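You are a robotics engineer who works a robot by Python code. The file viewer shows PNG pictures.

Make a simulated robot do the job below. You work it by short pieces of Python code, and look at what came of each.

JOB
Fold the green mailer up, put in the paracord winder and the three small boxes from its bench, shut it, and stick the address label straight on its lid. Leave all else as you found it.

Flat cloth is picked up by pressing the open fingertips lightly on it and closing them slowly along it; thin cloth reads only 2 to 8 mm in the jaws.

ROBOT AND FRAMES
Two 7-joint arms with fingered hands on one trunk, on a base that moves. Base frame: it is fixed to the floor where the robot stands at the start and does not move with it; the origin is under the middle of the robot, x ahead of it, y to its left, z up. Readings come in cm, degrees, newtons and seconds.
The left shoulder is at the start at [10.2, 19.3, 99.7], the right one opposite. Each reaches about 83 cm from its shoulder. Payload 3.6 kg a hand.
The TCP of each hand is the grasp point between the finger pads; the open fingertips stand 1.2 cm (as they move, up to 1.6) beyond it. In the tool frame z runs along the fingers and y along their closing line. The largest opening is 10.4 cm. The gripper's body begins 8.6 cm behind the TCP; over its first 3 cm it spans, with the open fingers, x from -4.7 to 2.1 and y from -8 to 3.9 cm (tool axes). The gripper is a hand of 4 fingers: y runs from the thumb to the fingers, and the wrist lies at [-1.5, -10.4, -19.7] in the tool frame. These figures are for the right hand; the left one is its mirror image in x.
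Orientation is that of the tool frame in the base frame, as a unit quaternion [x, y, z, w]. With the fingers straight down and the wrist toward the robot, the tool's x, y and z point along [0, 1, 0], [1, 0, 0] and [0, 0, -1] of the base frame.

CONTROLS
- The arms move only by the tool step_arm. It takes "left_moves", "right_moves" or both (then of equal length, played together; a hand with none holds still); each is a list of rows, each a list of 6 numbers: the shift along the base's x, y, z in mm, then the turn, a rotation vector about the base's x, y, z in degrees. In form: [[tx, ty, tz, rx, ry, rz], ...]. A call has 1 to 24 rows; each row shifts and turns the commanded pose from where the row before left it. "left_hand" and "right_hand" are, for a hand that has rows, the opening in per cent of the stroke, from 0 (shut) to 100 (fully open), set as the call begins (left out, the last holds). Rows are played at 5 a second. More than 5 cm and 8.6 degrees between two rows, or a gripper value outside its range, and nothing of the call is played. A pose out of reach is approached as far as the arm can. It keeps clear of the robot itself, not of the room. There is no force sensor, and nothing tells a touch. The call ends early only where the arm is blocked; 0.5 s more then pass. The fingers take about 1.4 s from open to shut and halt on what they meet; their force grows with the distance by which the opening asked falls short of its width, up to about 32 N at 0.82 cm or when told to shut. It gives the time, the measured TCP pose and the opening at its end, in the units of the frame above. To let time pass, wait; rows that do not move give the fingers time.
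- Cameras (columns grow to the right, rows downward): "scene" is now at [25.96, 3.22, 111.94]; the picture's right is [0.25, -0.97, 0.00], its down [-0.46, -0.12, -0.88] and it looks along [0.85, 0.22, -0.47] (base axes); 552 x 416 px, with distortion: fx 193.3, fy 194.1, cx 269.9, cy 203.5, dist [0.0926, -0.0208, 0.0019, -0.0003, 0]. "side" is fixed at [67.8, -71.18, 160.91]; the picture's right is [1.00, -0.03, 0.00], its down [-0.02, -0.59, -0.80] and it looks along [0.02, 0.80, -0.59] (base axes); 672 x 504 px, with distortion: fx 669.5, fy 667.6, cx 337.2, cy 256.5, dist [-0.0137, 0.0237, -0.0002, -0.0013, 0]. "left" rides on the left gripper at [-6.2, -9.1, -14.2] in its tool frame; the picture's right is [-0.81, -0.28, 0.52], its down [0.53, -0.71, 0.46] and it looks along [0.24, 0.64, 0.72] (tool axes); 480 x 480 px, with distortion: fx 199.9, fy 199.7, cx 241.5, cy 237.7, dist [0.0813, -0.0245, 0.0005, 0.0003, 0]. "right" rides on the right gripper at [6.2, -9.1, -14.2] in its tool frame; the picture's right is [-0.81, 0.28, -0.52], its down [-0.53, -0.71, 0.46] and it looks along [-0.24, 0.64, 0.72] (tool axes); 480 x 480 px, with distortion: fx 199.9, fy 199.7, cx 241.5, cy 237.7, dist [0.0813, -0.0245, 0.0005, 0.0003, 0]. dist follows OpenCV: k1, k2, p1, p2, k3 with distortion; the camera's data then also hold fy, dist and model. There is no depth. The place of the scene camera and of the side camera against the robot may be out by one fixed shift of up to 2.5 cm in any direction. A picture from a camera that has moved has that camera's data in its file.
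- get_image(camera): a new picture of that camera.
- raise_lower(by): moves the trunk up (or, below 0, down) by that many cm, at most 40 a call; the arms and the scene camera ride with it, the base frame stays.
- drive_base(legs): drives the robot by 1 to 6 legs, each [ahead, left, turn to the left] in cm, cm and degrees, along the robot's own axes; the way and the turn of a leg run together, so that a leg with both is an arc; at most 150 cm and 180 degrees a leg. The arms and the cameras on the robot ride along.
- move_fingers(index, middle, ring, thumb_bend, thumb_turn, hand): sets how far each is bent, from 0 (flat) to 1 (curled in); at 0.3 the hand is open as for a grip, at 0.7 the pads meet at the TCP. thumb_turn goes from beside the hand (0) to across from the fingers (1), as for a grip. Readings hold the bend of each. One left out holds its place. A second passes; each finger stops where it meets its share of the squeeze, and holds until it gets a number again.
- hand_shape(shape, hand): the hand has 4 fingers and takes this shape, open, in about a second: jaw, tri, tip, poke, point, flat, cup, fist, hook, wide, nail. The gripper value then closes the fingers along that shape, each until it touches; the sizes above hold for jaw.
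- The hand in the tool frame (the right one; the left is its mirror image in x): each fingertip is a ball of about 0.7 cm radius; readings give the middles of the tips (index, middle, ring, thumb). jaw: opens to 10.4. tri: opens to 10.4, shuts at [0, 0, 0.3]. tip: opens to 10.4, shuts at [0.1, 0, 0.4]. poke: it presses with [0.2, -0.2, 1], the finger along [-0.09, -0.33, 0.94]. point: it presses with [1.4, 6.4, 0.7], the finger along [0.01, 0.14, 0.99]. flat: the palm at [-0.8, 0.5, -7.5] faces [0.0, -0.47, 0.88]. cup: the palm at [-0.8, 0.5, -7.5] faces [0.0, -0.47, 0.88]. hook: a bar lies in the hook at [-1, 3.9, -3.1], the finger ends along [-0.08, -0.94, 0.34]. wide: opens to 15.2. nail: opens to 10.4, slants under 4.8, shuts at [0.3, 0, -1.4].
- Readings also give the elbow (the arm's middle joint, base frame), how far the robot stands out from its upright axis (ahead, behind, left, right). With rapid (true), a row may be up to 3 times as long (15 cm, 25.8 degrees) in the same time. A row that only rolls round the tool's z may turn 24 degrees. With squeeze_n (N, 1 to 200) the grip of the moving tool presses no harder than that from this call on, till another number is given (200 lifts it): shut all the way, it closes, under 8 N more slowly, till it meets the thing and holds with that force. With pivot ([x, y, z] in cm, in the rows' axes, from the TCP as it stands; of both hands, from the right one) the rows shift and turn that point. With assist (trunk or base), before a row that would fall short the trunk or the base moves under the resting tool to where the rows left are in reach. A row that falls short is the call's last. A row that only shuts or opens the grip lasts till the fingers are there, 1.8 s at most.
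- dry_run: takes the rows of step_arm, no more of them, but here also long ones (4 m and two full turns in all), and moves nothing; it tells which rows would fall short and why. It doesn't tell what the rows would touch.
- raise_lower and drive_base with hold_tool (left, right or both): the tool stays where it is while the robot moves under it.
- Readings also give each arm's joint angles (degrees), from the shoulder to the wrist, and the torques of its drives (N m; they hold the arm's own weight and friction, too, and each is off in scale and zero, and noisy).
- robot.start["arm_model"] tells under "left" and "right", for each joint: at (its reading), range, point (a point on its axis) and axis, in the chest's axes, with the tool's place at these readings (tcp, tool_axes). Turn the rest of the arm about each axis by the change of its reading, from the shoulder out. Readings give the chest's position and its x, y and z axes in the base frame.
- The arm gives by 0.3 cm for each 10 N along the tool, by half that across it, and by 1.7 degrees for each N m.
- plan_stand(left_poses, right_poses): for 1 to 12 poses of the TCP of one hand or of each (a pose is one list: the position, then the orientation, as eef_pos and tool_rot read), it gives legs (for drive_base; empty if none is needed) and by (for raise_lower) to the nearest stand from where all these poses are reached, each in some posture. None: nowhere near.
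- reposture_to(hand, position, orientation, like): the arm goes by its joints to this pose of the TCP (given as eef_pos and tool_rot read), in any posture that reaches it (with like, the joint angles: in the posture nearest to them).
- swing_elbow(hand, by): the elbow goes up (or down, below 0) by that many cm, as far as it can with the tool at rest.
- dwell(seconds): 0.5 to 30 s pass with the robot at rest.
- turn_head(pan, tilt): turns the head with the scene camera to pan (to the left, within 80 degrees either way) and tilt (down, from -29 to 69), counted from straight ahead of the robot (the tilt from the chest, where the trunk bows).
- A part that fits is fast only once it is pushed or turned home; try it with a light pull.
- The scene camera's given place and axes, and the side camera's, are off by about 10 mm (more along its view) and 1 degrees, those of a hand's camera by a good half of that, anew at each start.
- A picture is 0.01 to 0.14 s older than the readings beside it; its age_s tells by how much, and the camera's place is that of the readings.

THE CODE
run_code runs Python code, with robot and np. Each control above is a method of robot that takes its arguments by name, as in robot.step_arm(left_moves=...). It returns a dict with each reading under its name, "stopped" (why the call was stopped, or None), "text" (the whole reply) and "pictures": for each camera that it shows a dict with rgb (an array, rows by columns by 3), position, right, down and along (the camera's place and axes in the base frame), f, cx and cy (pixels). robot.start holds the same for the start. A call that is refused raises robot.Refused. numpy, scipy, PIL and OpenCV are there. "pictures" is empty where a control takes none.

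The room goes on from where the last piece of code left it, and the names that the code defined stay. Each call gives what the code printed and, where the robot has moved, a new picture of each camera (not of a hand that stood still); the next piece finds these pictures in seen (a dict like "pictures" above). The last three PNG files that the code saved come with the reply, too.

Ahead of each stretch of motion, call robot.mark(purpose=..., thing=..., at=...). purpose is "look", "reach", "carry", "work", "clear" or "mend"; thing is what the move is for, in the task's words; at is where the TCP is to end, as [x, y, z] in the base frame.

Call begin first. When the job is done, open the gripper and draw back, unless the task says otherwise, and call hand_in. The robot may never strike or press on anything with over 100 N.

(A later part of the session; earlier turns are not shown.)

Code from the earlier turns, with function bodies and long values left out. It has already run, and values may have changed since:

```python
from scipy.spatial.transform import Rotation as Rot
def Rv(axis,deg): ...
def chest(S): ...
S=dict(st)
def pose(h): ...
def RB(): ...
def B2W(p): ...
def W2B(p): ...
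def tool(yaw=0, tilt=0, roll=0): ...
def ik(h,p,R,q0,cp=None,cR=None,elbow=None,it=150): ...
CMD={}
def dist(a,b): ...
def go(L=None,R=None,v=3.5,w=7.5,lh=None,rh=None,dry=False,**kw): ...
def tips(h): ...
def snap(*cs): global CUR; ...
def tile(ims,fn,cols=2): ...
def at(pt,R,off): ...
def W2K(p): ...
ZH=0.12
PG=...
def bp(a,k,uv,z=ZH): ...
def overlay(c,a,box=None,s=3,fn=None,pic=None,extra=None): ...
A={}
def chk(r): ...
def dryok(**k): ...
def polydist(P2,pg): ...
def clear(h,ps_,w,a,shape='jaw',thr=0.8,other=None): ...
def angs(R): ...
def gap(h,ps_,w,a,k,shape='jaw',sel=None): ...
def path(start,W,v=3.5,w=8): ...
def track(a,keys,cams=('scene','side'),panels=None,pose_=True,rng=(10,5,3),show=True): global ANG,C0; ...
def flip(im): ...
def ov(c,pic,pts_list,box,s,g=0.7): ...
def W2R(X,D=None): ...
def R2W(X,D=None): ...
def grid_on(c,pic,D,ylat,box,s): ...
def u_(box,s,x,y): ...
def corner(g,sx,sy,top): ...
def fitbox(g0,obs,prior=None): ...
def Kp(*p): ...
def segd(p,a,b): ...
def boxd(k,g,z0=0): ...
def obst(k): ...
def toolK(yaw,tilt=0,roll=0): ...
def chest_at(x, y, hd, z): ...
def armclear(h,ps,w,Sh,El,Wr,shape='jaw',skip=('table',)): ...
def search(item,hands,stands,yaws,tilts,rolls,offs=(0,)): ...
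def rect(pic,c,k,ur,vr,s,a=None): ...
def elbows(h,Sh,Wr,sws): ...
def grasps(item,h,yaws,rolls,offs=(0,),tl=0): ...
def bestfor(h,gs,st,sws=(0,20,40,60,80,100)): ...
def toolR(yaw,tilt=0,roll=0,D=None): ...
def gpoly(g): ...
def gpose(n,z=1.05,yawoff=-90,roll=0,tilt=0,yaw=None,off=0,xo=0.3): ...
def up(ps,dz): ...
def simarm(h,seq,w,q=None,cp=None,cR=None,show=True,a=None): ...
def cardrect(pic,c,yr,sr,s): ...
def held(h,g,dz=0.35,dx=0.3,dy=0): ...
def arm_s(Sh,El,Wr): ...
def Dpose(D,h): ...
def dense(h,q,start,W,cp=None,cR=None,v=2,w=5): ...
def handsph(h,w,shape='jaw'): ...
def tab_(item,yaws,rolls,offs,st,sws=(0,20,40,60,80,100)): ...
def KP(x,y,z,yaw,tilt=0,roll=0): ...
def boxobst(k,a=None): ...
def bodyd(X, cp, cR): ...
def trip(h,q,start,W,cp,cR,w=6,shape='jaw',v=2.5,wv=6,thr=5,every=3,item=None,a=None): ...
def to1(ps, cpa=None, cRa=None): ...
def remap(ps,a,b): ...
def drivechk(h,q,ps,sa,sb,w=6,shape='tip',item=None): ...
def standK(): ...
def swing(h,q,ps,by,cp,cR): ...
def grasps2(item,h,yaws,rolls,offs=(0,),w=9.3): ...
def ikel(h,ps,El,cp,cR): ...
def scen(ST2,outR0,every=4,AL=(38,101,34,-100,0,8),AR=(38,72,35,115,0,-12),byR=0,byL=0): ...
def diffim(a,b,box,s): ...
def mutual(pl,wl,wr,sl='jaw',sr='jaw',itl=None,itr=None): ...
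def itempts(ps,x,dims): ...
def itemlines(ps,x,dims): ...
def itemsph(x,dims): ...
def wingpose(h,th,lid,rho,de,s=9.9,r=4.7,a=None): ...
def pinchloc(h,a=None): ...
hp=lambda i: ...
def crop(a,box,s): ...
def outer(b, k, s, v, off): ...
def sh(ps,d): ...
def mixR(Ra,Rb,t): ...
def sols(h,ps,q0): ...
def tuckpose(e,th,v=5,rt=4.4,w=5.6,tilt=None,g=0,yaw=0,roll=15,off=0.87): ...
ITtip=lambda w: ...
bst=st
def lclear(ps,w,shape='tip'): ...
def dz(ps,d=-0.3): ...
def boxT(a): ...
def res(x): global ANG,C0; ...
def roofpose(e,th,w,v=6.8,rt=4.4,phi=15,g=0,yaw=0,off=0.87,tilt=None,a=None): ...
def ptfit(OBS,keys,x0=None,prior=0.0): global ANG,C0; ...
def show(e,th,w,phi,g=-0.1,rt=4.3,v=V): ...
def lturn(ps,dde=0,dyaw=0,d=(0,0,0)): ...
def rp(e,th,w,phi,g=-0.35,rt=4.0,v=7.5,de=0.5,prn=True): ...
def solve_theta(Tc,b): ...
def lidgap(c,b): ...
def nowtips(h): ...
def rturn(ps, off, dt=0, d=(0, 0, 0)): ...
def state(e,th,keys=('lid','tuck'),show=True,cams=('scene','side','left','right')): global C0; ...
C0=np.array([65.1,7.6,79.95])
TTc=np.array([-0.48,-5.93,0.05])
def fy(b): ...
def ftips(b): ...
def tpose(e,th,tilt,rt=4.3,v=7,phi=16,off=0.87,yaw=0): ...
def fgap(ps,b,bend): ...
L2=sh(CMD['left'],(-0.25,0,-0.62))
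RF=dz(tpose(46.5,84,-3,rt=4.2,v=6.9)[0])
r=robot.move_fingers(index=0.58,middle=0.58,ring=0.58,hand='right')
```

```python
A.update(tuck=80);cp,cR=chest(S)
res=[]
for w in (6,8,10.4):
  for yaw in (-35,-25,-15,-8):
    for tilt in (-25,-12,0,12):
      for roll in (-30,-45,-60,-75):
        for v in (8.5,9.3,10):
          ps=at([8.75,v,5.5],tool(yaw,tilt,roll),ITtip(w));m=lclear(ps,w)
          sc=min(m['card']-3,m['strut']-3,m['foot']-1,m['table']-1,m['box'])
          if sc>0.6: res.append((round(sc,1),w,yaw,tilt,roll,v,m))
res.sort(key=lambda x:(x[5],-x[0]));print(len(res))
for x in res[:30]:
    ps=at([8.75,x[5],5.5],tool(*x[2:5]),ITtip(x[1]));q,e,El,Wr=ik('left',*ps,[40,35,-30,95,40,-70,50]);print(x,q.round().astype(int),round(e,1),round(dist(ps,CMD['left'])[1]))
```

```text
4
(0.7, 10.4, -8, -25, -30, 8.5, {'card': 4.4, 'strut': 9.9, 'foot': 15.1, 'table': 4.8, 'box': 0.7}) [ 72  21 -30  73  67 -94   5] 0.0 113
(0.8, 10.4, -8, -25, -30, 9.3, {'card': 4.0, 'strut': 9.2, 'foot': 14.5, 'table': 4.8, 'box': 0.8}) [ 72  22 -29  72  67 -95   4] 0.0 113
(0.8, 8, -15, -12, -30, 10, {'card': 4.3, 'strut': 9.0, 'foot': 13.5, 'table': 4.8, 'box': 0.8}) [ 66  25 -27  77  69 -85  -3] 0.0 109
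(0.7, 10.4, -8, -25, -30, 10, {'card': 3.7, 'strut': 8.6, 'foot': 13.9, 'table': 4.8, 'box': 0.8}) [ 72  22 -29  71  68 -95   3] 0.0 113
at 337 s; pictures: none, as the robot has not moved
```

```python
rng=np.random.default_rng(0)
MB=[boxT(bst(e,100,wl=89,wr=89)) for e in (48,10)]
PN=['lid','B','oL','sL','wL','tuck','F']
MI=[(np.linalg.inv(M[k]),PG[k]) for M in MB for k in PN if not(M is MB[1] and k not in('lid','wL'))]
HS={w:handsph('left',w,'tip') for w in (0,2.5,6,10.4)}
nR,cR_,rR_=handsph('right',7,'jaw')
RS=np.concatenate([p+cR_@R.T for p,R in (CMD['right'],tpose(19,104,31)[0])]);RR=np.r_[rR_,rR_]
def fast(ps,w,ci):
    n,c,r=HS[w];c=ps[0]+c@ps[1].T;b=W2B(c);m=np.ones(len(c),bool);m[ci]=False;m[ci-1]=False
    if (b[:,2]-r).min()<1.5: return None
    B4=np.c_[b,np.ones(len(b))];dm=np.full(len(b),99.)
    for Mi,pg in MI:
        l=B4@Mi.T;dm=np.minimum(dm,np.hypot(polydist(l[:,:2],pg),l[:,2]-ZH)-0.15)
    dm-=r
    inside=((np.abs(b[:,0])<7.4)&(np.abs(b[:,1])<11.4)&(b[:,2]<7.3)).any()
    if inside or dm[m].min()<0.45 or dm[ci-1]<0.05: return None
    o=obst(W2K(c));cd=min((o['card']-r).min(),(o['strut']-r).min())
    mu=(np.linalg.norm(c[:,None]-RS[None],axis=2)-r[:,None]-RR[None]).min()
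    return round(dm[m].min(),1),round(cd,1),round(mu,1)
res=[]
for it in range(9000):
    R=Rot.from_rotvec(rng.normal(size=3)*0.75).as_matrix()@tool(20,0,-50)
    w=[0,2.5,6,10.4][it%4];n,c,r=HS[w];nm='idxtip' if rng.random()<0.7 else 'thtip';ci=max(i for i,x in enumerate(n) if x==nm)
    v=rng.choice([8.5,9.6]);z=rng.choice([5.0,6.2]);ps=at([8.3+z*0.07,v,z],R,c[ci]);m=fast(ps,w,ci)
    if m and m[1]>5 and m[2]>3: res.append((round(dist(ps,CMD['left'])[1]),w,nm,v,z,m,np.round(angs(R)),ps))
res.sort(key=lambda x:x[0]);print(len(res))
for x in res[:25]:
    q,e,El,Wr=ik('left',*x[-1],[40,35,-30,95,20,-70,70]);print(x[:-1],q.round().astype(int),round(e,1))
```

```text
154
(96, 2.5, 'thtip', np.float64(8.5), np.float64(6.2), (np.float64(0.5), np.float64(11.0), np.float64(3.6)), array([ 81., -14.,  20.])) [  90   -5  -48   39   17 -114   87] 0.0
(104, 2.5, 'thtip', np.float64(8.5), np.float64(6.2), (np.float64(0.6), np.float64(7.5), np.float64(7.0)), array([ 49., -50.,   6.])) [ 98  -6 -27  12  28 -95  44] 0.3
(105, 0, 'thtip', np.float64(8.5), np.float64(6.2), (np.float64(0.5), np.float64(12.4), np.float64(5.1)), array([ 49., -32.,  19.])) [  91   -6  -40   35   19 -108   56] 0.0
(107, 6, 'idxtip', np.float64(9.6), np.float64(6.2), (np.float64(0.7), np.float64(6.7), np.float64(3.1)), array([ 64., -58.,  13.])) [ 101   -5  -22   11   31 -107   60] 0.4
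(108, 2.5, 'thtip', np.float64(9.6), np.float64(6.2), (np.float64(0.6), np.float64(11.4), np.float64(6.8)), array([ 39., -40.,  12.])) [ 95  -6 -35  22  23 -98  41] 0.0
(110, 10.4, 'thtip', np.float64(9.6), np.float64(6.2), (np.float64(0.9), np.float64(11.1), np.float64(5.6)), array([58., -5., 33.])) [ 97 -17 -50  11   0 -95  60] 0.4
(111, 10.4, 'idxtip', np.float64(9.6), np.float64(6.2), (np.float64(0.6), np.float64(17.0), np.float64(4.6)), array([119.,   0.,  30.])) [ 102  -18  -72   11   51 -114  118] 6.6
(111, 2.5, 'idxtip', np.float64(9.6), np.float64(6.2), (np.float64(0.7), np.float64(10.8), np.float64(4.8)), array([ 70., -43.,  28.])) [ 101  -10  -38   11   30 -109   72] 2.5
(111, 10.4, 'thtip', np.float64(8.5), np.float64(5.0), (np.float64(0.7), np.float64(10.3), np.float64(5.6)), array([84., 21., 34.])) [  93  -21  -55   11  -12 -105   78] 1.9
(113, 10.4, 'thtip', np.float64(8.5), np.float64(5.0), (np.float64(0.9), np.float64(14.6), np.float64(3.8)), array([40., -6., 32.])) [ 88 -10 -55  35   0 -97  50] 0.0
(113, 10.4, 'idxtip', np.float64(9.6), np.float64(5.0), (np.float64(0.8), np.float64(12.9), np.float64(3.9)), array([ 70., -49.,  29.])) [ 102  -10  -37   11   36 -111   75] 3.2
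(114, 10.4, 'idxtip', np.float64(9.6), np.float64(6.2), (np.float64(0.5), np.float64(16.3), np.float64(4.8)), array([118.,  -9.,  35.])) [ 103  -14  -67   11   55 -114  117] 6.8
(114, 2.5, 'thtip', np.float64(9.6), np.float64(5.0), (np.float64(0.5), np.float64(13.5), np.float64(5.9)), array([74.,  4., 39.])) [  94  -21  -53   11   -1 -105   71] 2.0
(114, 2.5, 'thtip', np.float64(8.5), np.float64(6.2), (np.float64(0.7), np.float64(13.5), np.float64(6.7)), array([ 42., -34.,  26.])) [ 99 -15 -41  11  14 -98  46] 1.0
(115, 10.4, 'thtip', np.float64(9.6), np.float64(5.0), (np.float64(0.9), np.float64(12.1), np.float64(5.5)), array([63.,  6., 40.])) [ 94 -19 -56  11  -6 -96  62] 1.3
(115, 10.4, 'thtip', np.float64(8.5), np.float64(6.2), (np.float64(1.0), np.float64(13.1), np.float64(6.4)), array([50., -9., 37.])) [ 96 -18 -51  11   1 -94  53] 1.2
(115, 10.4, 'idxtip', np.float64(8.5), np.float64(6.2), (np.float64(0.7), np.float64(13.4), np.float64(3.9)), array([ 75., -51.,  32.])) [ 103  -10  -40   11   44 -113   82] 4.0
(116, 10.4, 'idxtip', np.float64(9.6), np.float64(6.2), (np.float64(0.6), np.float64(16.5), np.float64(5.1)), array([120.,  -6.,  36.])) [ 104  -15  -79   11   67 -114  118] 7.5
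(117, 6, 'idxtip', np.float64(9.6), np.float64(6.2), (np.float64(0.7), np.float64(5.5), np.float64(4.1)), array([ 62., -69.,  19.])) [ 100   -2  -32   11   47 -110   63] 3.7
(118, 10.4, 'thtip', np.float64(9.6), np.float64(6.2), (np.float64(1.0), np.float64(13.7), np.float64(4.7)), array([44., -2., 40.])) [ 92 -15 -57  22  -5 -95  49] 0.0
(118, 10.4, 'idxtip', np.float64(8.5), np.float64(6.2), (np.float64(0.5), np.float64(16.0), np.float64(5.0)), array([114., -21.,  40.])) [ 103  -11  -64   11   63 -114  115] 7.1
(118, 0, 'thtip', np.float64(9.6), np.float64(5.0), (np.float64(0.6), np.float64(8.8), np.float64(8.2)), array([ 35., -59.,   9.])) [ 98  -5 -43  11  44 -99  34] 3.4
(119, 2.5, 'idxtip', np.float64(8.5), np.float64(6.2), (np.float64(0.7), np.float64(5.6), np.float64(4.0)), array([ 38., -69.,  -1.])) [  99   -3  -32   11   46 -105   32] 3.2
(119, 2.5, 'idxtip', np.float64(8.5), np.float64(6.2), (np.float64(0.6), np.float64(8.8), np.float64(4.0)), array([ 38., -63.,   7.])) [ 100   -6  -36   11   42 -105   37] 2.7
(120, 6, 'idxtip', np.float64(9.6), np.float64(6.2), (np.float64(0.8), np.float64(6.6), np.float64(3.2)), array([-18., -19., -18.])) [ 74  20 -33  76  58 -93  -2] 0.0
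at 337 s; pictures: none, as the robot has not moved
```

```python
L0=CMD['left'];print(angs(L0[1]),W2B(L0[0]))
Rh=tool(24,0,-65)
WL=[sh(L0,(-3.7,0.5,0.3)),(B2W([-5.9,14.8,11.3]),mixR(L0[1],Rh,0.08)),(B2W([-0.5,16.5,10.5]),mixR(L0[1],Rh,0.55)),(B2W([6,16,8.5]),Rh)]
A.update(tuck=80)
ql=trip('left',S['left_joint angles'],L0,WL,cp,cR,w=2.6,shape='tip',v=1.3,wv=7,every=1,a=A,thr=4)
pl={'left':path(L0,WL,1.3,7)};pl['right']=[CMD['right']]*len(pl['left']);print(mutual(pl,2.6,7,'tip','jaw'))
print(dryok(L=WL,v=[1.3,1.9,3,3],w=7.5))
```

```text
[ 76.2  -0.  -75. ] [-2.43 10.51 10.72]
0 [ 7. 46. 11.] [ 11  25 -33 130 -53 -55 145]  el [-39.  59.  11.] box/ring:0.5
1 [ 6. 46. 11.] [  9  26 -33 132 -54 -55 146]  el [-40.  60.  11.] box/ring:0.9
2 [ 5. 47. 11.] [  6  27 -32 133 -55 -55 147]  el [-41.  60.  12.] box/thtip:1.7
3 [ 5. 48. 11.] [  6  31 -30 134 -52 -53 148]  el [-41.  62.  13.] box/thtip:1.1
4 [ 5. 49. 11.] [  6  34 -28 134 -49 -51 149]  el [-41.  64.  13.] box/thtip:1.3
5 [ 6. 51. 11.] [  6  37 -26 134 -46 -50 150]  el [-41.  65.  14.] box/thtip:2.1
6 [ 7. 51. 11.] [  9  42 -25 132 -40 -45 150]  el [-39.  67.  16.] box/thtip:2.0
7 [ 8. 51. 11.] [ 12  46 -26 130 -35 -41 149]  el [-38.  69.  17.] box/thtip:2.2
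8 [ 9. 51. 11.] [ 16  50 -27 127 -30 -36 149]  el [-37.  71.  18.] box/thtip:2.6
9 [10. 51. 11.] [ 20  54 -29 124 -25 -30 148]  el [-35.  73.  20.] box/thtip:3.0
10 [11. 51. 11.] [ 26  57 -32 120 -21 -24 147]  el [-33.  74.  21.] box/thtip:3.5
11 [12. 51. 10.] [ 32  59 -37 117 -17 -19 145]  el [-32.  74.  22.] box/thtip:3.3
12 [13. 51. 10.] [ 39  60 -43 113 -13 -15 144]  el [-30.  75.  23.] box/thtip:3.1
13 [14. 51. 10.] [ 47  61 -50 109 -10 -10 142]  el [-28.  75.  24.] card/ring:2.8 box/thtip:3.0
14 [16. 50.  9.] [ 56  61 -59 104  -7  -5 142]  el [-26.  76.  25.] card/ring:1.5 box/thtip:2.8
15 [17. 50.  9.] [ 65  60 -68  99  -6   0 143]  el [-24.  76.  26.] card/palm:0.5 box/thtip:2.7
16 [18. 50.  9.] [ 73  59 -76  94  -7   6 145]  el [-22.  75.  27.] card/palm:0.0 box/thtip:2.7
worst {'card': (0.0, 'palm', 16), 'box': (0.5, 'ring', 0)}
(2.9, 0, 'thumb', 'thtip')
dry 14 every row is in reach
left fingertips at the last pose, as now bent (base frame): [[69.7, 24.0, 88.3], [66.0, 28.9, 90.0], [65.2, 29.8, 88.8], [68.6, 23.5, 88.4]]
True
at 337 s; pictures: scene, side
```

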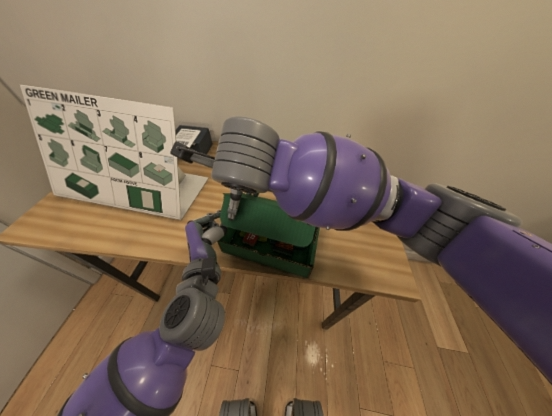

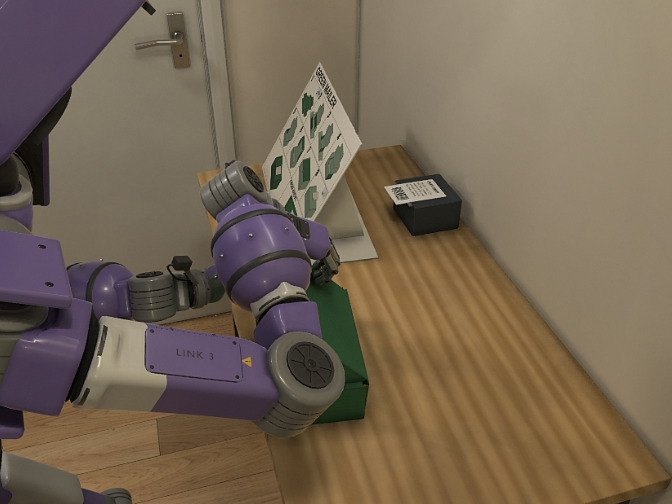

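```python
_hs_old=handsph
def handsph(h,w,shape='jaw'):
    if shape!='hook': return _hs_old(h,w,shape)
    sg=1 if h=='right' else -1;o=[]
    def cap(n,a,b,r0,r1,k=4):
        for t in np.linspace(0,1,k): o.append((n,np.array(a)*(1-t)+np.array(b)*t,r0*(1-t)+r1*t))
    for n,x,xm in (('idx',0.6,0.9),('mid',-1.1,-1.2),('ring',-2.8,-3.4)):
        dzz=-0.35 if n=='ring' else 0
        Q={k:np.r_[sg*(xm if k=='mcp' else x*0.6+xm*0.4 if k=='pip' else x),p[0],p[1]+dzz] for k,p in HOOK.items()}
        cap(n,Q['mcp'],Q['pip'],1.0,0.9,6);cap(n,Q['pip'],Q['dip'],0.85,0.8);cap(n+'tip',Q['dip'],Q['tip'],0.75,0.7,3)
    cap('thbase',[0.5*sg,-2.3,-9.5],[1.5*sg,-2,-7.5],1.7,1.9,3);cap('thumb',[1.5*sg,-2,-7.5],np.array(HTH)*[sg,1,1],1.3,0.8,6)
    n,c,r=_hs_old(h,5,'jaw');k=[i for i,x in enumerate(n) if x in('palm','flange','wrist','cam')]
    return [x[0] for x in o]+[n[i] for i in k],np.r_[[x[1] for x in o],c[k]],np.r_[[x[2] for x in o],r[k]]
HOOK=dict(mcp=(3.2,-8),pip=(6.3,-4.4),dip=(5.3,-1.8),tip=(3.4,-1.05));HTH=(5,-0.5,-3)
HS['h']=handsph('left',0,'hook');n,c,r=HS['h']
def hookpose(yaw,de,v,z,tilt=0,u=None):
    n,c,r=HS['h'];R=tool(yaw,tilt,-(90-de));ti=[max(i for i,x in enumerate(n) if x==k) for k in('idxtip','midtip','ringtip')]
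    ps=at([8.75,v,z],R,c[ti[0]]);b=W2B(ps[0]+c@R.T);m=(np.abs(b[:,1])<11.6)&(b[:,2]<7.8)&(b[:,0]>5)
    du=(7.4+0.25+0.07*b[m,2]+r[m]-b[m,0]).max();return sh(ps,(du,0,0))
for yaw in (25,35,45):
  for de in (20,30,40):
    ps=hookpose(yaw,de,9.0,6.0);n,c,r=HS['h'];k=W2K(ps[0]+c@ps[1].T);o=obst(k);q,e,El,Wr=ik('left',*ps,[45,45,-40,110,-10,-30,130])
    print(yaw,de,W2B(ps[0]).round(1),'card %.1f'%(o['card']-r).min(),q.round().astype(int),clear('left',ps,0,bst(47,80,wl=89),'hook',0.9),mutual({'left':[ps]*2,'right':[CMD['right'],tpose(19,104,31)[0]]},0,7,'hook','jaw'))
```

```text
25 20 [6.4 6.9 5.1] card 8.6 [ 56  46 -62  95  -5  -2 133] thumb/wL:-1.0 thumb/lid:-0.9 thbase/wL:-0.6 thbase/sL:-0.4 thbase/oL:-0.4 thbase/iL:-0.1 ringtip/B:0.1 thumb/sL:0.2 thumb/oL:0.2 midtip/B:0.4 ringtip/eBL:0.4 thumb/iL:0.5 idxtip/B:0.5 thbase/eBL:0.6 ringtip/oL:0.8 ringtip/iL:0.9 (2.2, 1, 'thumb', 'idxtip')
25 30 [6.6 7.  5. ] card 8.9 [ 67  49 -73 100   7 -13 123] thumb/wL:-1.3 thbase/wL:-1.2 thumb/lid:-0.9 ringtip/B:0.1 ringtip/eBL:0.2 thbase/lid:0.4 thbase/sL:0.5 thbase/oL:0.5 midtip/B:0.5 ringtip/oL:0.5 thbase/iL:0.5 idxtip/B:0.8 ringtip/iL:0.8 cam/tuck:0.9 (1.9, 1, 'thbase', 'idxtip')
25 40 [6.7 7.2 4.9] card 9.4 [ 70  48 -73 103  21 -25 105] thbase/wL:-1.9 thumb/wL:-1.3 thumb/lid:-1.0 thbase/lid:-0.7 ringtip/eBL:0.1 ringtip/B:0.1 ringtip/oL:0.4 midtip/B:0.6 cam/tuck:0.8 ringtip/iL:0.9 (0.8, 0, 'cam', 'thumb')
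35 20 [7.1 6.4 5.1] card 10.0 [ 45  40 -50 100  -9 -14 129] thbase/wL:-1.9 thumb/wL:-1.3 thumb/lid:-0.9 thbase/sL:-0.5 thbase/oL:-0.5 thbase/iL:-0.5 cam/tuck:-0.3 flange/oL:-0.2 flange/sL:-0.2 flange/F:0.0 ringtip/B:0.1 flange/eFL:0.1 thumb/sL:0.1 thumb/iL:0.1 thumb/oL:0.4 thbase/eBL:0.4 flange/iL:0.4 ringtip/eBL:0.5 midtip/B:0.5 idxtip/B:0.7 ringtip/oL:0.9 palm/oL:0.9 palm/sL:0.9 (1.8, 1, 'cam', 'thbase')
35 30 [7.3 6.6 5. ] card 10.1 [ 54  43 -58 104   1 -26 121] thbase/wL:-1.7 thumb/lid:-1.1 thumb/wL:-1.1 ringtip/B:0.1 thbase/lid:0.2 cam/tuck:0.2 ringtip/eBL:0.3 palm/wL:0.4 flange/wL:0.6 thbase/sL:0.6 thbase/iL:0.6 ringtip/oL:0.6 midtip/B:0.7 thbase/oL:0.7 ringtip/iL:0.8 (0.1, 0, 'cam', 'thumb')
35 40 [7.5 6.7 4.9] card 10.3 [ 59  42 -60 107  10 -39 110] thbase/wL:-1.8 thumb/lid:-1.1 thbase/lid:-0.9 flange/tuck:-0.7 palm/wL:-0.5 thumb/wL:-0.5 flange/wL:-0.1 cam/tuck:0.0 ringtip/B:0.1 ringtip/eBL:0.1 ringtip/oL:0.4 palm/lid:0.7 wrist/tuck:0.7 midtip/B:0.8 palm/tuck:0.8 ringtip/iL:0.8 (-1.4, 0, 'cam', 'thumb')
45 20 [7.8 6.  5.1] card 11.1 [ 38  32 -43 103 -19 -25 131] flange/F:-1.9 flange/oL:-1.9 thbase/wL:-1.8 flange/eFL:-1.8 palm/oL:-1.7 palm/sL:-1.7 flange/sL:-1.7 flange/iL:-1.5 palm/eFL:-1.3 palm/iL:-1.1 palm/wL:-0.7 palm/F:-0.7 thumb/lid:-0.7 cam/tuck:-0.6 thbase/sL:-0.5 thbase/iL:-0.5 thbase/oL:-0.3 thumb/wL:-0.2 ringtip/B:0.1 ringtip/eBL:0.5 midtip/B:0.6 thbase/eBL:0.7 idx/oL:0.8 ringtip/oL:0.8 thumb/sL:0.8 thumb/iL:0.8 flange/wL:0.8 idx/sL:0.8 (-0.9, 1, 'cam', 'thbase')
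45 30 [8.  6.2 5. ] card 11.1 [ 47  35 -51 107  -9 -38 124] palm/wL:-1.7 thbase/wL:-1.5 thumb/lid:-0.8 flange/tuck:-0.7 flange/wL:-0.7 cam/tuck:-0.6 palm/sL:-0.4 palm/oL:-0.4 palm/iL:0.0 thbase/lid:0.1 ringtip/B:0.1 thumb/wL:0.2 flange/oL:0.2 flange/sL:0.2 flange/iL:0.3 wrist/tuck:0.3 palm/eFL:0.3 flange/F:0.4 ringtip/eBL:0.4 flange/eFL:0.6 ringtip/oL:0.7 midtip/B:0.8 ringtip/iL:0.9 (-1.9, 1, 'cam', 'palm')
45 40 [8.2 6.3 4.9] card 11.4 [ 53  35 -54 108   0 -50 115] flange/tuck:-3.2 palm/wL:-2.1 thumb/lid:-1.2 thbase/lid:-1.2 wrist/tuck:-1.1 thbase/wL:-1.0 flange/wL:-1.0 cam/tuck:-0.5 palm/lid:-0.5 palm/tuck:-0.0 ringtip/B:0.1 cam/lid:0.2 ringtip/eBL:0.2 ringtip/oL:0.6 palm/sL:0.7 palm/oL:0.7 thumb/wL:0.7 ringtip/iL:0.8 (-1.7, 1, 'cam', 'palm')
at 337 s; pictures: none, as the robot has not moved
```

```python
res=[]
for w in (0,2.5,10.4):
  n,c,r=HS[w]
  for nm in (('idxtip',) if w>5 else ('thtip','idxtip')):
    ci=max(i for i,x in enumerate(n) if x==nm)
    for yaw in (-75,-60,-45,-30,-20,-10,0,15):
      for tilt in (-30,-15,0,15):
        for roll in (10,-5,-20,-35,-50,-65):
          R=tool(yaw,tilt,roll)
          for v,z in ((9.0,6.3),(9.8,6.0)):
            ps=at([8.3+z*0.07,v,z],R,c[ci]);m=fast(ps,w,ci)
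            if m and m[1]>2.8 and m[2]>2.5: res.append((round(dist(ps,CMD['left'])[1]),w,nm,v,z,tuple(float(x) for x in m),(yaw,tilt,roll),ps))
res.sort(key=lambda x:x[0]);print(len(res))
for x in res[:28]:
    q,e,El,Wr=ik('left',*x[-1],[60,35,-30,90,50,-70,20]);print(x[:-1],q.round().astype(int),round(e,1))
```

```text
145
(105, 10.4, 'idxtip', 9.0, 6.3, (0.6, 4.9, 4.6), (-10, -15, -35)) [ 65  27 -28  80  74 -85   4] 0.0
(105, 10.4, 'idxtip', 9.8, 6.0, (0.6, 4.4, 5.5), (-10, -15, -35)) [ 66  27 -27  79  74 -85   2] 0.0
(109, 10.4, 'idxtip', 9.0, 6.3, (0.8, 3.3, 3.6), (0, -30, -35)) [ 73  22 -30  70  72 -94  10] 0.0
(109, 10.4, 'idxtip', 9.8, 6.0, (0.8, 2.9, 4.4), (0, -30, -35)) [ 73  23 -29  69  72 -94   8] 0.0
(110, 10.4, 'idxtip', 9.0, 6.3, (0.6, 8.9, 2.9), (-10, -15, -20)) [ 68  29 -35  90  62 -85  12] 0.0
(110, 10.4, 'idxtip', 9.8, 6.0, (0.5, 8.2, 3.7), (-10, -15, -20)) [ 68  29 -35  90  63 -85  11] 0.0
(112, 10.4, 'idxtip', 9.8, 6.0, (0.5, 7.3, 2.7), (0, -30, -20)) [ 76  23 -37  78  62 -97  18] 0.0
(118, 10.4, 'idxtip', 9.0, 6.3, (0.7, 7.4, 3.6), (-20, -15, -20)) [ 71  27 -35  83  66 -88  -1] 0.0
(118, 10.4, 'idxtip', 9.8, 6.0, (0.6, 6.7, 4.3), (-20, -15, -20)) [ 71  27 -35  82  67 -88  -2] 0.0
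(121, 10.4, 'idxtip', 9.0, 6.3, (0.9, 6.4, 3.1), (-10, -30, -20)) [ 79  20 -38  72  63 -99   7] 0.0
(121, 10.4, 'idxtip', 9.8, 6.0, (0.9, 5.8, 3.9), (-10, -30, -20)) [ 79  21 -38  71  64 -99   6] 0.0
(125, 2.5, 'thtip', 9.0, 6.3, (0.5, 4.8, 8.1), (-20, -30, -65)) [ 91   5 -29  11  85 -96 -31] 6.6
(125, 2.5, 'thtip', 9.8, 6.0, (0.5, 4.4, 8.6), (-20, -30, -65)) [ 91   6 -30  11  86 -96 -32] 6.8
(126, 10.4, 'idxtip', 9.0, 6.3, (0.7, 5.4, 4.0), (-30, -15, -20)) [ 75  24 -35  75  69 -91 -14] 0.0
(126, 10.4, 'idxtip', 9.8, 6.0, (0.6, 4.8, 4.6), (-30, -15, -20)) [ 74  25 -35  74  69 -91 -15] 0.0
(128, 10.4, 'idxtip', 9.0, 6.3, (0.5, 3.0, 4.3), (-45, 0, -20)) [ 70  25 -29  71  76 -87 -35] 0.0
(129, 10.4, 'idxtip', 9.0, 6.3, (1.0, 5.2, 3.8), (-20, -30, -20)) [  82   18  -39   65   64 -101   -6] 0.0
(129, 10.4, 'idxtip', 9.8, 6.0, (0.9, 4.5, 4.5), (-20, -30, -20)) [  82   18  -39   64   64 -101   -7] 0.0
(135, 0, 'thtip', 9.0, 6.3, (0.5, 4.0, 7.7), (-30, -30, -50)) [ 95   2 -32  11  73 -98 -38] 5.2
(135, 0, 'thtip', 9.0, 6.3, (0.6, 5.9, 8.1), (-30, -30, -65)) [  92    5  -34   11   85 -102  -36] 8.0
(135, 0, 'thtip', 9.8, 6.0, (0.6, 5.3, 8.6), (-30, -30, -65)) [  92    5  -36   11   87 -102  -37] 8.2
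(135, 2.5, 'thtip', 9.0, 6.3, (0.6, 5.2, 7.8), (-30, -30, -50)) [ 95   1 -33  11  73 -96 -37] 5.6
(135, 2.5, 'thtip', 9.8, 6.0, (0.6, 4.9, 8.3), (-30, -30, -50)) [ 95   2 -33  11  73 -96 -38] 5.8
(135, 2.5, 'thtip', 9.0, 6.3, (0.8, 7.2, 8.1), (-30, -30, -65)) [  92    4  -36   11   87 -100  -35] 8.3
(135, 2.5, 'thtip', 9.8, 6.0, (0.8, 6.6, 8.6), (-30, -30, -65)) [  92    4  -35   11   86 -100  -36] 8.5
(136, 0, 'thtip', 9.0, 6.3, (0.5, 3.9, 8.1), (-60, 0, -65)) [  92    5  -37   11   94 -102  -47] 8.2
(136, 0, 'thtip', 9.8, 6.0, (0.6, 3.4, 8.6), (-60, 0, -65)) [  92    6  -39   11   95 -102  -47] 8.4
(136, 0, 'thtip', 9.0, 6.3, (0.5, 4.8, 8.1), (-45, -15, -65)) [  92    5  -35   11   89 -102  -42] 7.9
at 337 s; pictures: none, as the robot has not moved
```

```python
Rs=tool(-13,-15,-30)
def stop_pose(du=0,dv=0,dzz=0): return at([8.75+du,9.6+dv,6.1+dzz],Rs,ITtip(10.4))
WL1=[sh(L0,(-3.7,0.5,0.3)),(B2W([-5.7,15.2,11.6]),mixR(L0[1],Rs,0.06))]
WL2=[(B2W([-2.5,18.5,13.5]),mixR(L0[1],Rs,0.35)),(B2W([1,16.5,14]),mixR(L0[1],Rs,0.7)),stop_pose(1.0,2.2,4.2),stop_pose(1.0,0.3,0.3)]
print(W2B(stop_pose()[0]))
ql=trip('left',S['left_joint angles'],L0,WL1,cp,cR,w=2.6,shape='tip',v=1.5,wv=7,every=2,a=A,thr=4)
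ql=trip('left',ql,WL1[-1],WL2+[stop_pose()],cp,cR,w=10.4,shape='tip',v=1.5,wv=7,every=1,a=A,thr=6)
pl={'left':path(WL1[-1],WL2,1.3,7)};pl['right']=[CMD['right']]*len(pl['left']);print(mutual(pl,10.4,7,'tip','jaw'))
print(dryok(L=WL1+WL2,v=[1.3,1.9,3,3,2.5,1.5],w=7.5))
```

```text
[ 3.54 11.75  7.7 ]
0 [ 7. 46. 11.] [ 11  25 -33 130 -53 -55 145]  el [-39.  59.  11.] box/ring:0.5
2 [ 5. 47. 11.] [  6  27 -32 133 -55 -55 147]  el [-41.  60.  12.] box/thtip:1.7
4 [ 6. 50. 11.] [  7  36 -28 135 -46 -52 147]  el [-41.  64.  14.] box/thtip:1.3
5 [ 6. 51. 12.] [  7  40 -26 135 -42 -50 147]  el [-40.  66.  15.] box/thtip:2.3
worst {'box': (0.5, 'ring', 0)}
0 [ 7. 51. 12.] [ 10  47 -25 135 -34 -47 145]  el [-39.  70.  17.] box/thtip:2.0
1 [ 7. 52. 12.] [ 13  54 -25 134 -27 -43 144]  el [-37.  73.  20.] box/thtip:2.0
2 [ 8. 53. 13.] [ 17  61 -26 133 -19 -39 142]  el [-36.  75.  23.] box/thtip:2.4
3 [ 9. 53. 13.] [ 23  67 -29 130 -12 -33 139]  el [-34.  77.  26.] box/thtip:3.1
4 [10. 54. 14.] [ 31  72 -34 127  -2 -27 132]  el [-33.  78.  28.] box/thtip:3.9 card/idx:5.7
5 [10. 53. 14.] [ 43  74 -43 125  10 -22 121]  el [-31.  78.  30.] box/thtip:3.9 card/idx:5.6
6 [11. 53. 14.] [ 56  75 -54 122  27 -19 105]  el [-30.  79.  31.] box/thtip:4.0 card/idx:5.9
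7 [11. 52. 14.] [ 68  74 -64 119  49 -19  83]  el [-28.  79.  32.] box/thtip:4.1
8 [12. 52. 14.] [ 75  72 -68 115  70 -22  60]  el [-27.  78.  32.] box/thtip:4.2 card/ring:6.0
9 [12. 52. 14.] [ 78  70 -67 111  84 -28  44]  el [-25.  78.  32.] box/thtip:4.3 card/ring:5.3
10 [13. 51. 14.] [ 80  66 -66 107  92 -35  34]  el [-23.  77.  32.] box/thtip:4.5 card/ring:4.5
11 [13. 51. 14.] [ 83  62 -66 102  96 -42  26]  el [-21.  76.  31.] card/ring:3.9 box/thtip:4.4
12 [14. 50. 13.] [ 85  57 -66  96  98 -49  19]  el [-19.  75.  31.] card/palm:3.8 box/thtip:4.4
13 [15. 49. 13.] [ 88  52 -67  90 100 -55  13]  el [-16.  74.  30.] box/idxtip:4.0 card/palm:4.1
14 [15. 49. 12.] [ 90  47 -68  84 101 -62   8]  el [-14.  72.  30.] box/idxtip:3.3 card/palm:4.3
15 [16. 48. 12.] [ 93  42 -69  78 102 -67   3]  el [-12.  70.  31.] box/idxtip:2.7 card/palm:4.4
16 [16. 48. 11.] [ 92  42 -70  77 101 -66   3]  el [-12.  70.  30.] box/idxtip:1.6 card/palm:4.6
17 [16. 47.  9.] [ 91  41 -70  77 100 -64   3]  el [-12.  70.  29.] box/idxtip:1.0 card/flange:4.7
18 [16. 46.  8.] [ 89  40 -71  77  99 -63   2]  el [-12.  70.  29.] box/idxtip:1.0 card/flange:4.5
19 [15. 46.  8.] [ 89  42 -71  80  99 -62   4]  el [-12.  70.  29.] box/idxtip:0.1 card/flange:5.3
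worst {'card': (3.8, 'palm', 12), 'box': (0.1, 'idxtip', 19)}
(4.4, 0, 'thtip', 'thtip')
dry 25 every row is in reach
left fingertips at the last pose, as now bent (base frame): [[68.3, 19.6, 87.5], [69.7, 23.5, 92.4], [69.9, 25.2, 92.1], [67.3, 20.0, 87.9]]
True
at 337 s; pictures: scene, side
```

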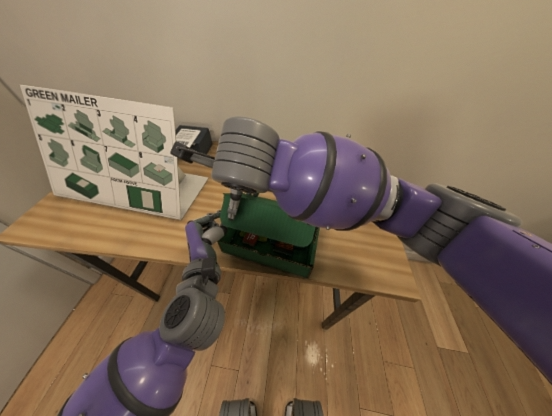

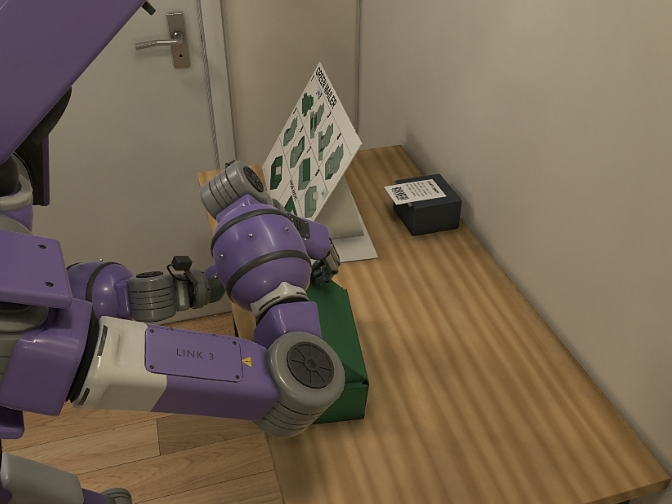

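```python
robot.mark(purpose='clear',thing="green mailer's left wing",at=[float(x) for x in WL1[-1][0]])
r=robot.step_arm(left_moves=[[0,0,0,0,0,0]],left_hand=24,squeeze_n=200);chk(r)
state(46,80)
```

```text
{'lid': 47.5, 'tuck': 70.0} [64.97  7.49 79.95] 6.47 n 307 med 0.91 K [ 9.5 35.1  0. ]
e 46.5 K corners [[0.5, 24.8, 0.2], [3.9, 47.6, 0.2], [18.5, 45.4, 0.2], [15.2, 22.6, 0.2]]
left 2.66 [[-1.7, 12.0, 10.6], [-7.4, 11.0, 11.2], [-8.5, 11.0, 9.7], [-2.7, 8.1, 10.6]] dev [ 0.06  0.14 -0.03]
right 6.75 [[2.4, 7.3, 15.5], [2.4, 5.8, 15.1], [2.3, 4.0, 15.0], [-5.7, 6.5, 16.0]] dev [ 0.1  -0.13  0.45]
theta by thumb, r (84.3, np.float64(3.99))
fingers over lid [(np.float64(0.76), np.float64(9.7)), (np.float64(0.46), np.float64(9.4)), (np.float64(0.33), np.float64(9.4))] pinch (np.float64(9.3), np.float64(5.07), np.float64(0.39))
L ring/sL:0.3 ring/oL:0.3 ring/iL:0.4 ringtip/sL:0.4 ringtip/iL:0.4 mid/wL:0.5 midtip/wL:0.6 ringtip/oL:0.6 idxtip/wL:0.8 ring/eFL:0.8 ringtip/eFL:0.8
at 339 s; pictures: scene, left, side, a.png, b.png
```

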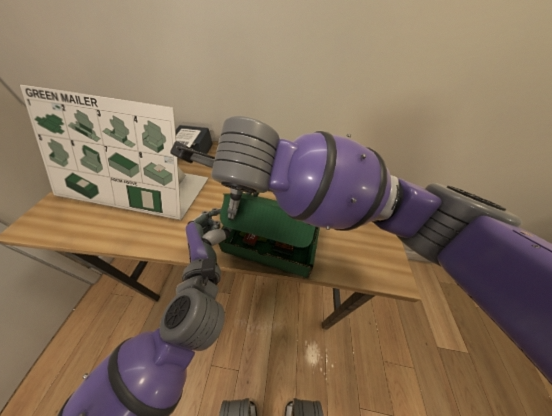

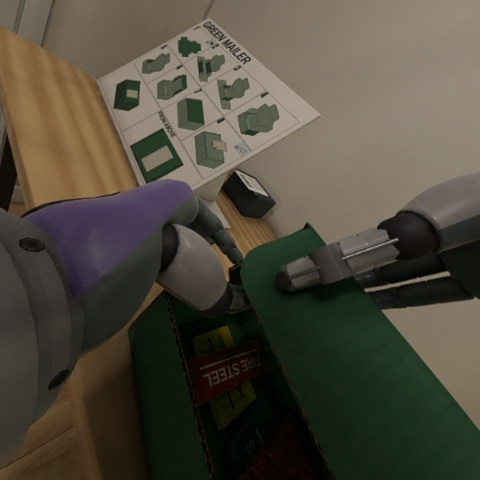

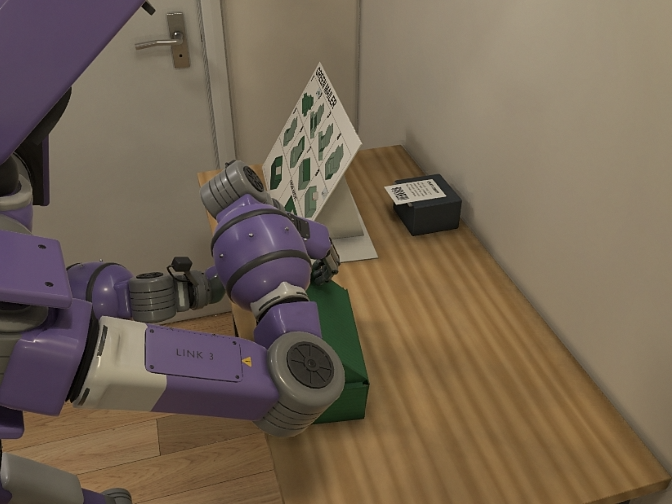

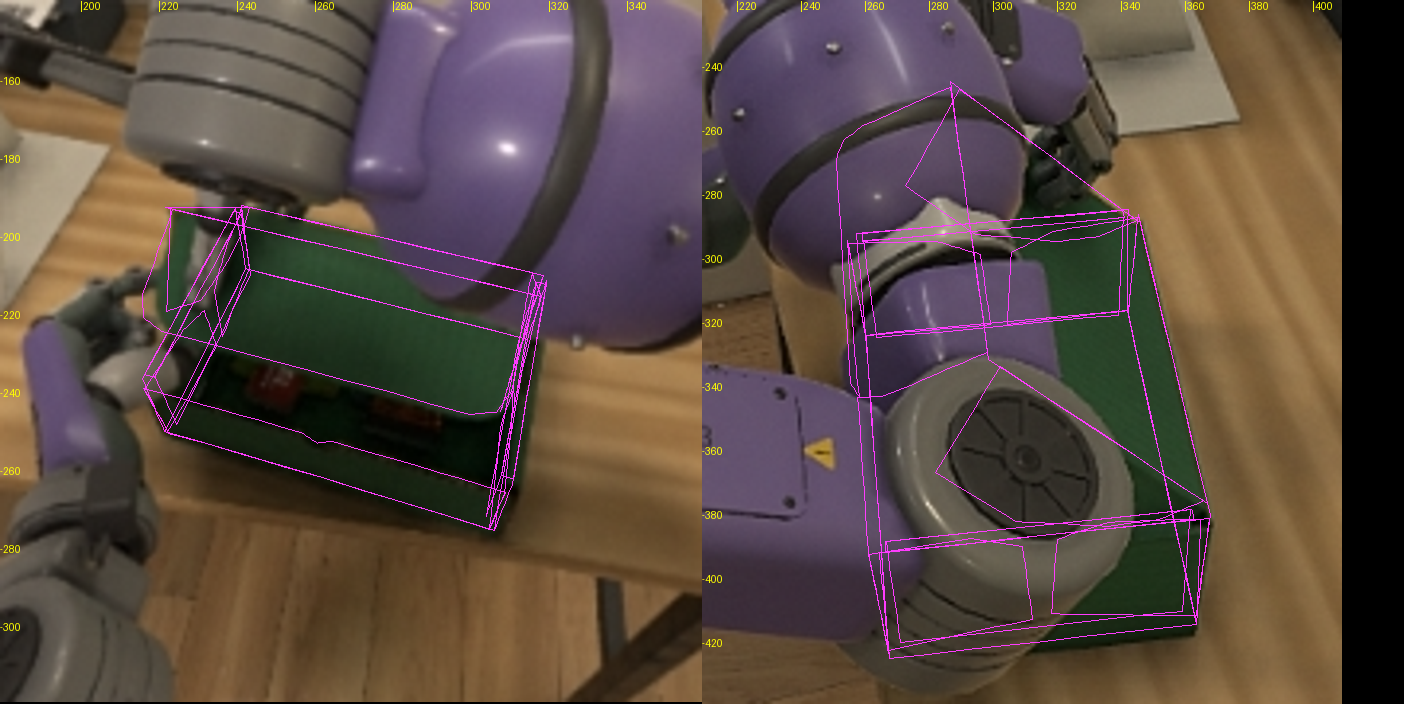

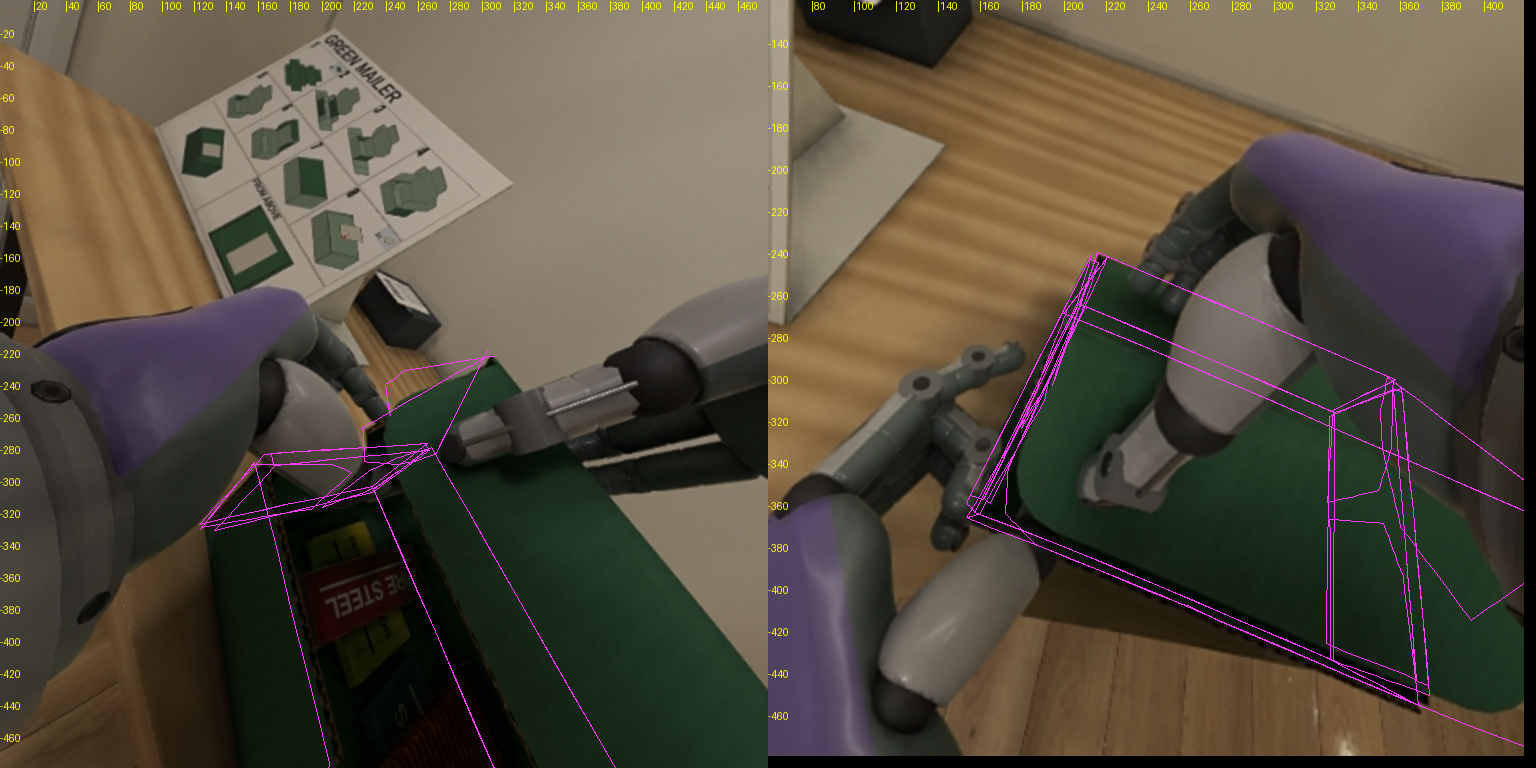

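```python
C0=np.array([64.87,7.42,79.95]);ANG=6.47;A.update(lid=47,tuck=80,pitch=0)
L0=CMD['left']
WL1=[sh(L0,(-3.8,0.6,0.45)),(B2W([-5.7,15.4,11.6]),mixR(L0[1],Rs,0.06))]
WL2=[(B2W([-2,18.5,13]),tool(52,-2,-48)),(B2W([1.5,16.3,13.5]),tool(20,-7,-32)),stop_pose(1.0,2.2,4.2),stop_pose(1.0,0.3,0.3)]
ql=trip('left',S['left_joint angles'],L0,WL1,cp,cR,w=2.6,shape='tip',v=1.5,wv=7,every=0,a=A,thr=4)
ql=trip('left',ql,WL1[-1],WL2,cp,cR,w=10.4,shape='tip',v=1.5,wv=7,every=2,a=A,thr=6)
pl={'left':path(WL1[-1],WL2,1.3,7)};pl['right']=[CMD['right']]*len(pl['left']);print(mutual(pl,10.4,7,'tip','jaw'))
print(dryok(L=WL1+WL2,v=[1.3,1.9,3,3,2.5,1.5],w=7.5))
```

```text
worst {'box': (0.6, 'ring', 0)}
0 [ 7. 52. 12.] [ 12  47 -26 136 -31 -52 142]  el [-38.  70.  17.] box/thtip:1.7
2 [ 8. 53. 12.] [ 23  58 -28 136  -8 -53 132]  el [-34.  74.  22.] box/thtip:1.8
4 [10. 54. 13.] [ 38  65 -33 132  16 -52 117]  el [-31.  76.  25.] box/thtip:2.9 card/idxtip:4.9
6 [11. 53. 13.] [ 49  66 -39 127  34 -48  98]  el [-28.  77.  27.] box/thtip:2.9 card/idx:5.1
8 [12. 52. 13.] [ 60  63 -44 120  52 -49  76]  el [-26.  77.  27.] box/thtip:3.0 card/idx:5.8
10 [13. 51. 14.] [ 68  58 -47 112  66 -56  56]  el [-22.  75.  27.] box/thtip:3.3 card/ring:5.1
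12 [14. 50. 13.] [ 73  53 -48 102  78 -61  36]  el [-19.  74.  27.] box/thtip:3.7 card/palm:4.1
14 [15. 49. 12.] [ 78  46 -50  90  86 -68  19]  el [-16.  72.  26.] box/idxtip:3.7 card/palm:4.4
16 [16. 48. 12.] [ 83  38 -51  77  90 -77   4]  el [-12.  69.  27.] box/idxtip:2.7 card/palm:4.4
18 [16. 47.  9.] [ 81  37 -52  77  89 -74   3]  el [-12.  68.  26.] box/idxtip:1.0 card/flange:4.7
19 [16. 46.  8.] [ 80  36 -53  77  88 -72   3]  el [-12.  68.  25.] box/idxtip:1.0 card/flange:4.5
worst {'card': (4.1, 'palm', 12), 'box': (1.0, 'idxtip', 18)}
(4.3, 9, 'cam', 'cam')
dry 26 every row is in reach
left fingertips at the last pose, as now bent (base frame): [[69.8, 19.4, 87.1], [69.3, 23.0, 91.7], [69.4, 24.9, 91.5], [66.1, 20.4, 88.1]]
True
at 339 s; pictures: scene, side
```

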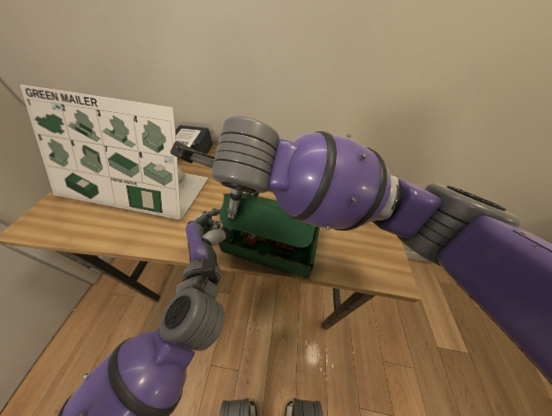

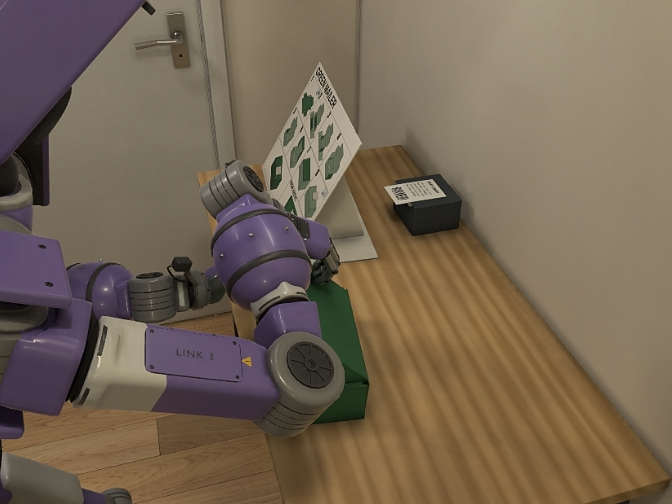

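```python
r=go(L=WL1,v=[1.3,1.7],w=7)
robot.mark(purpose='reach',thing="green mailer's rear wall",at=[float(x) for x in stop_pose()[0]])
r=go(L=WL2[:3],v=[2.5,2.5,2.2],w=7,lh=100)
print(S['left_joint angles'],S['chest position'])
state(46,80,cams=('scene','side','right'))
```

```text
[84.6, 38.9, -54.4, 77.2, 92.1, -75.2, 3.3] [27.19, -8.82, 120.13]
{'lid': 48.4, 'tuck': 74.1} [64.94  7.49 79.95] 6.73 n 297 med 0.82 K [ 9.5 35.1  0. ]
e 45.6 K corners [[0.5, 24.8, 0.2], [3.8, 47.6, 0.2], [18.5, 45.4, 0.2], [15.2, 22.7, 0.2]]
left 9.73 [[9.9, 11.4, 10.3], [6.1, 16.3, 15.5], [6.5, 18.3, 15.4], [-0.9, 15.7, 13.1]] dev [ 0.07  0.14 -0.12]
right 6.71 [[2.5, 7.3, 15.4], [2.5, 5.8, 15.0], [2.3, 4.0, 14.9], [-5.6, 6.5, 15.9]] dev [ 0.11 -0.14  0.35]
theta by thumb, r (85.0, np.float64(3.75))
fingers over lid [(np.float64(0.9), np.float64(9.6)), (np.float64(0.59), np.float64(9.3)), (np.float64(0.46), np.float64(9.3))] pinch (np.float64(5.5), np.float64(-0.56), np.float64(-3.13))
L
at 344 s; pictures: scene, left, side, a.png, b.png
```

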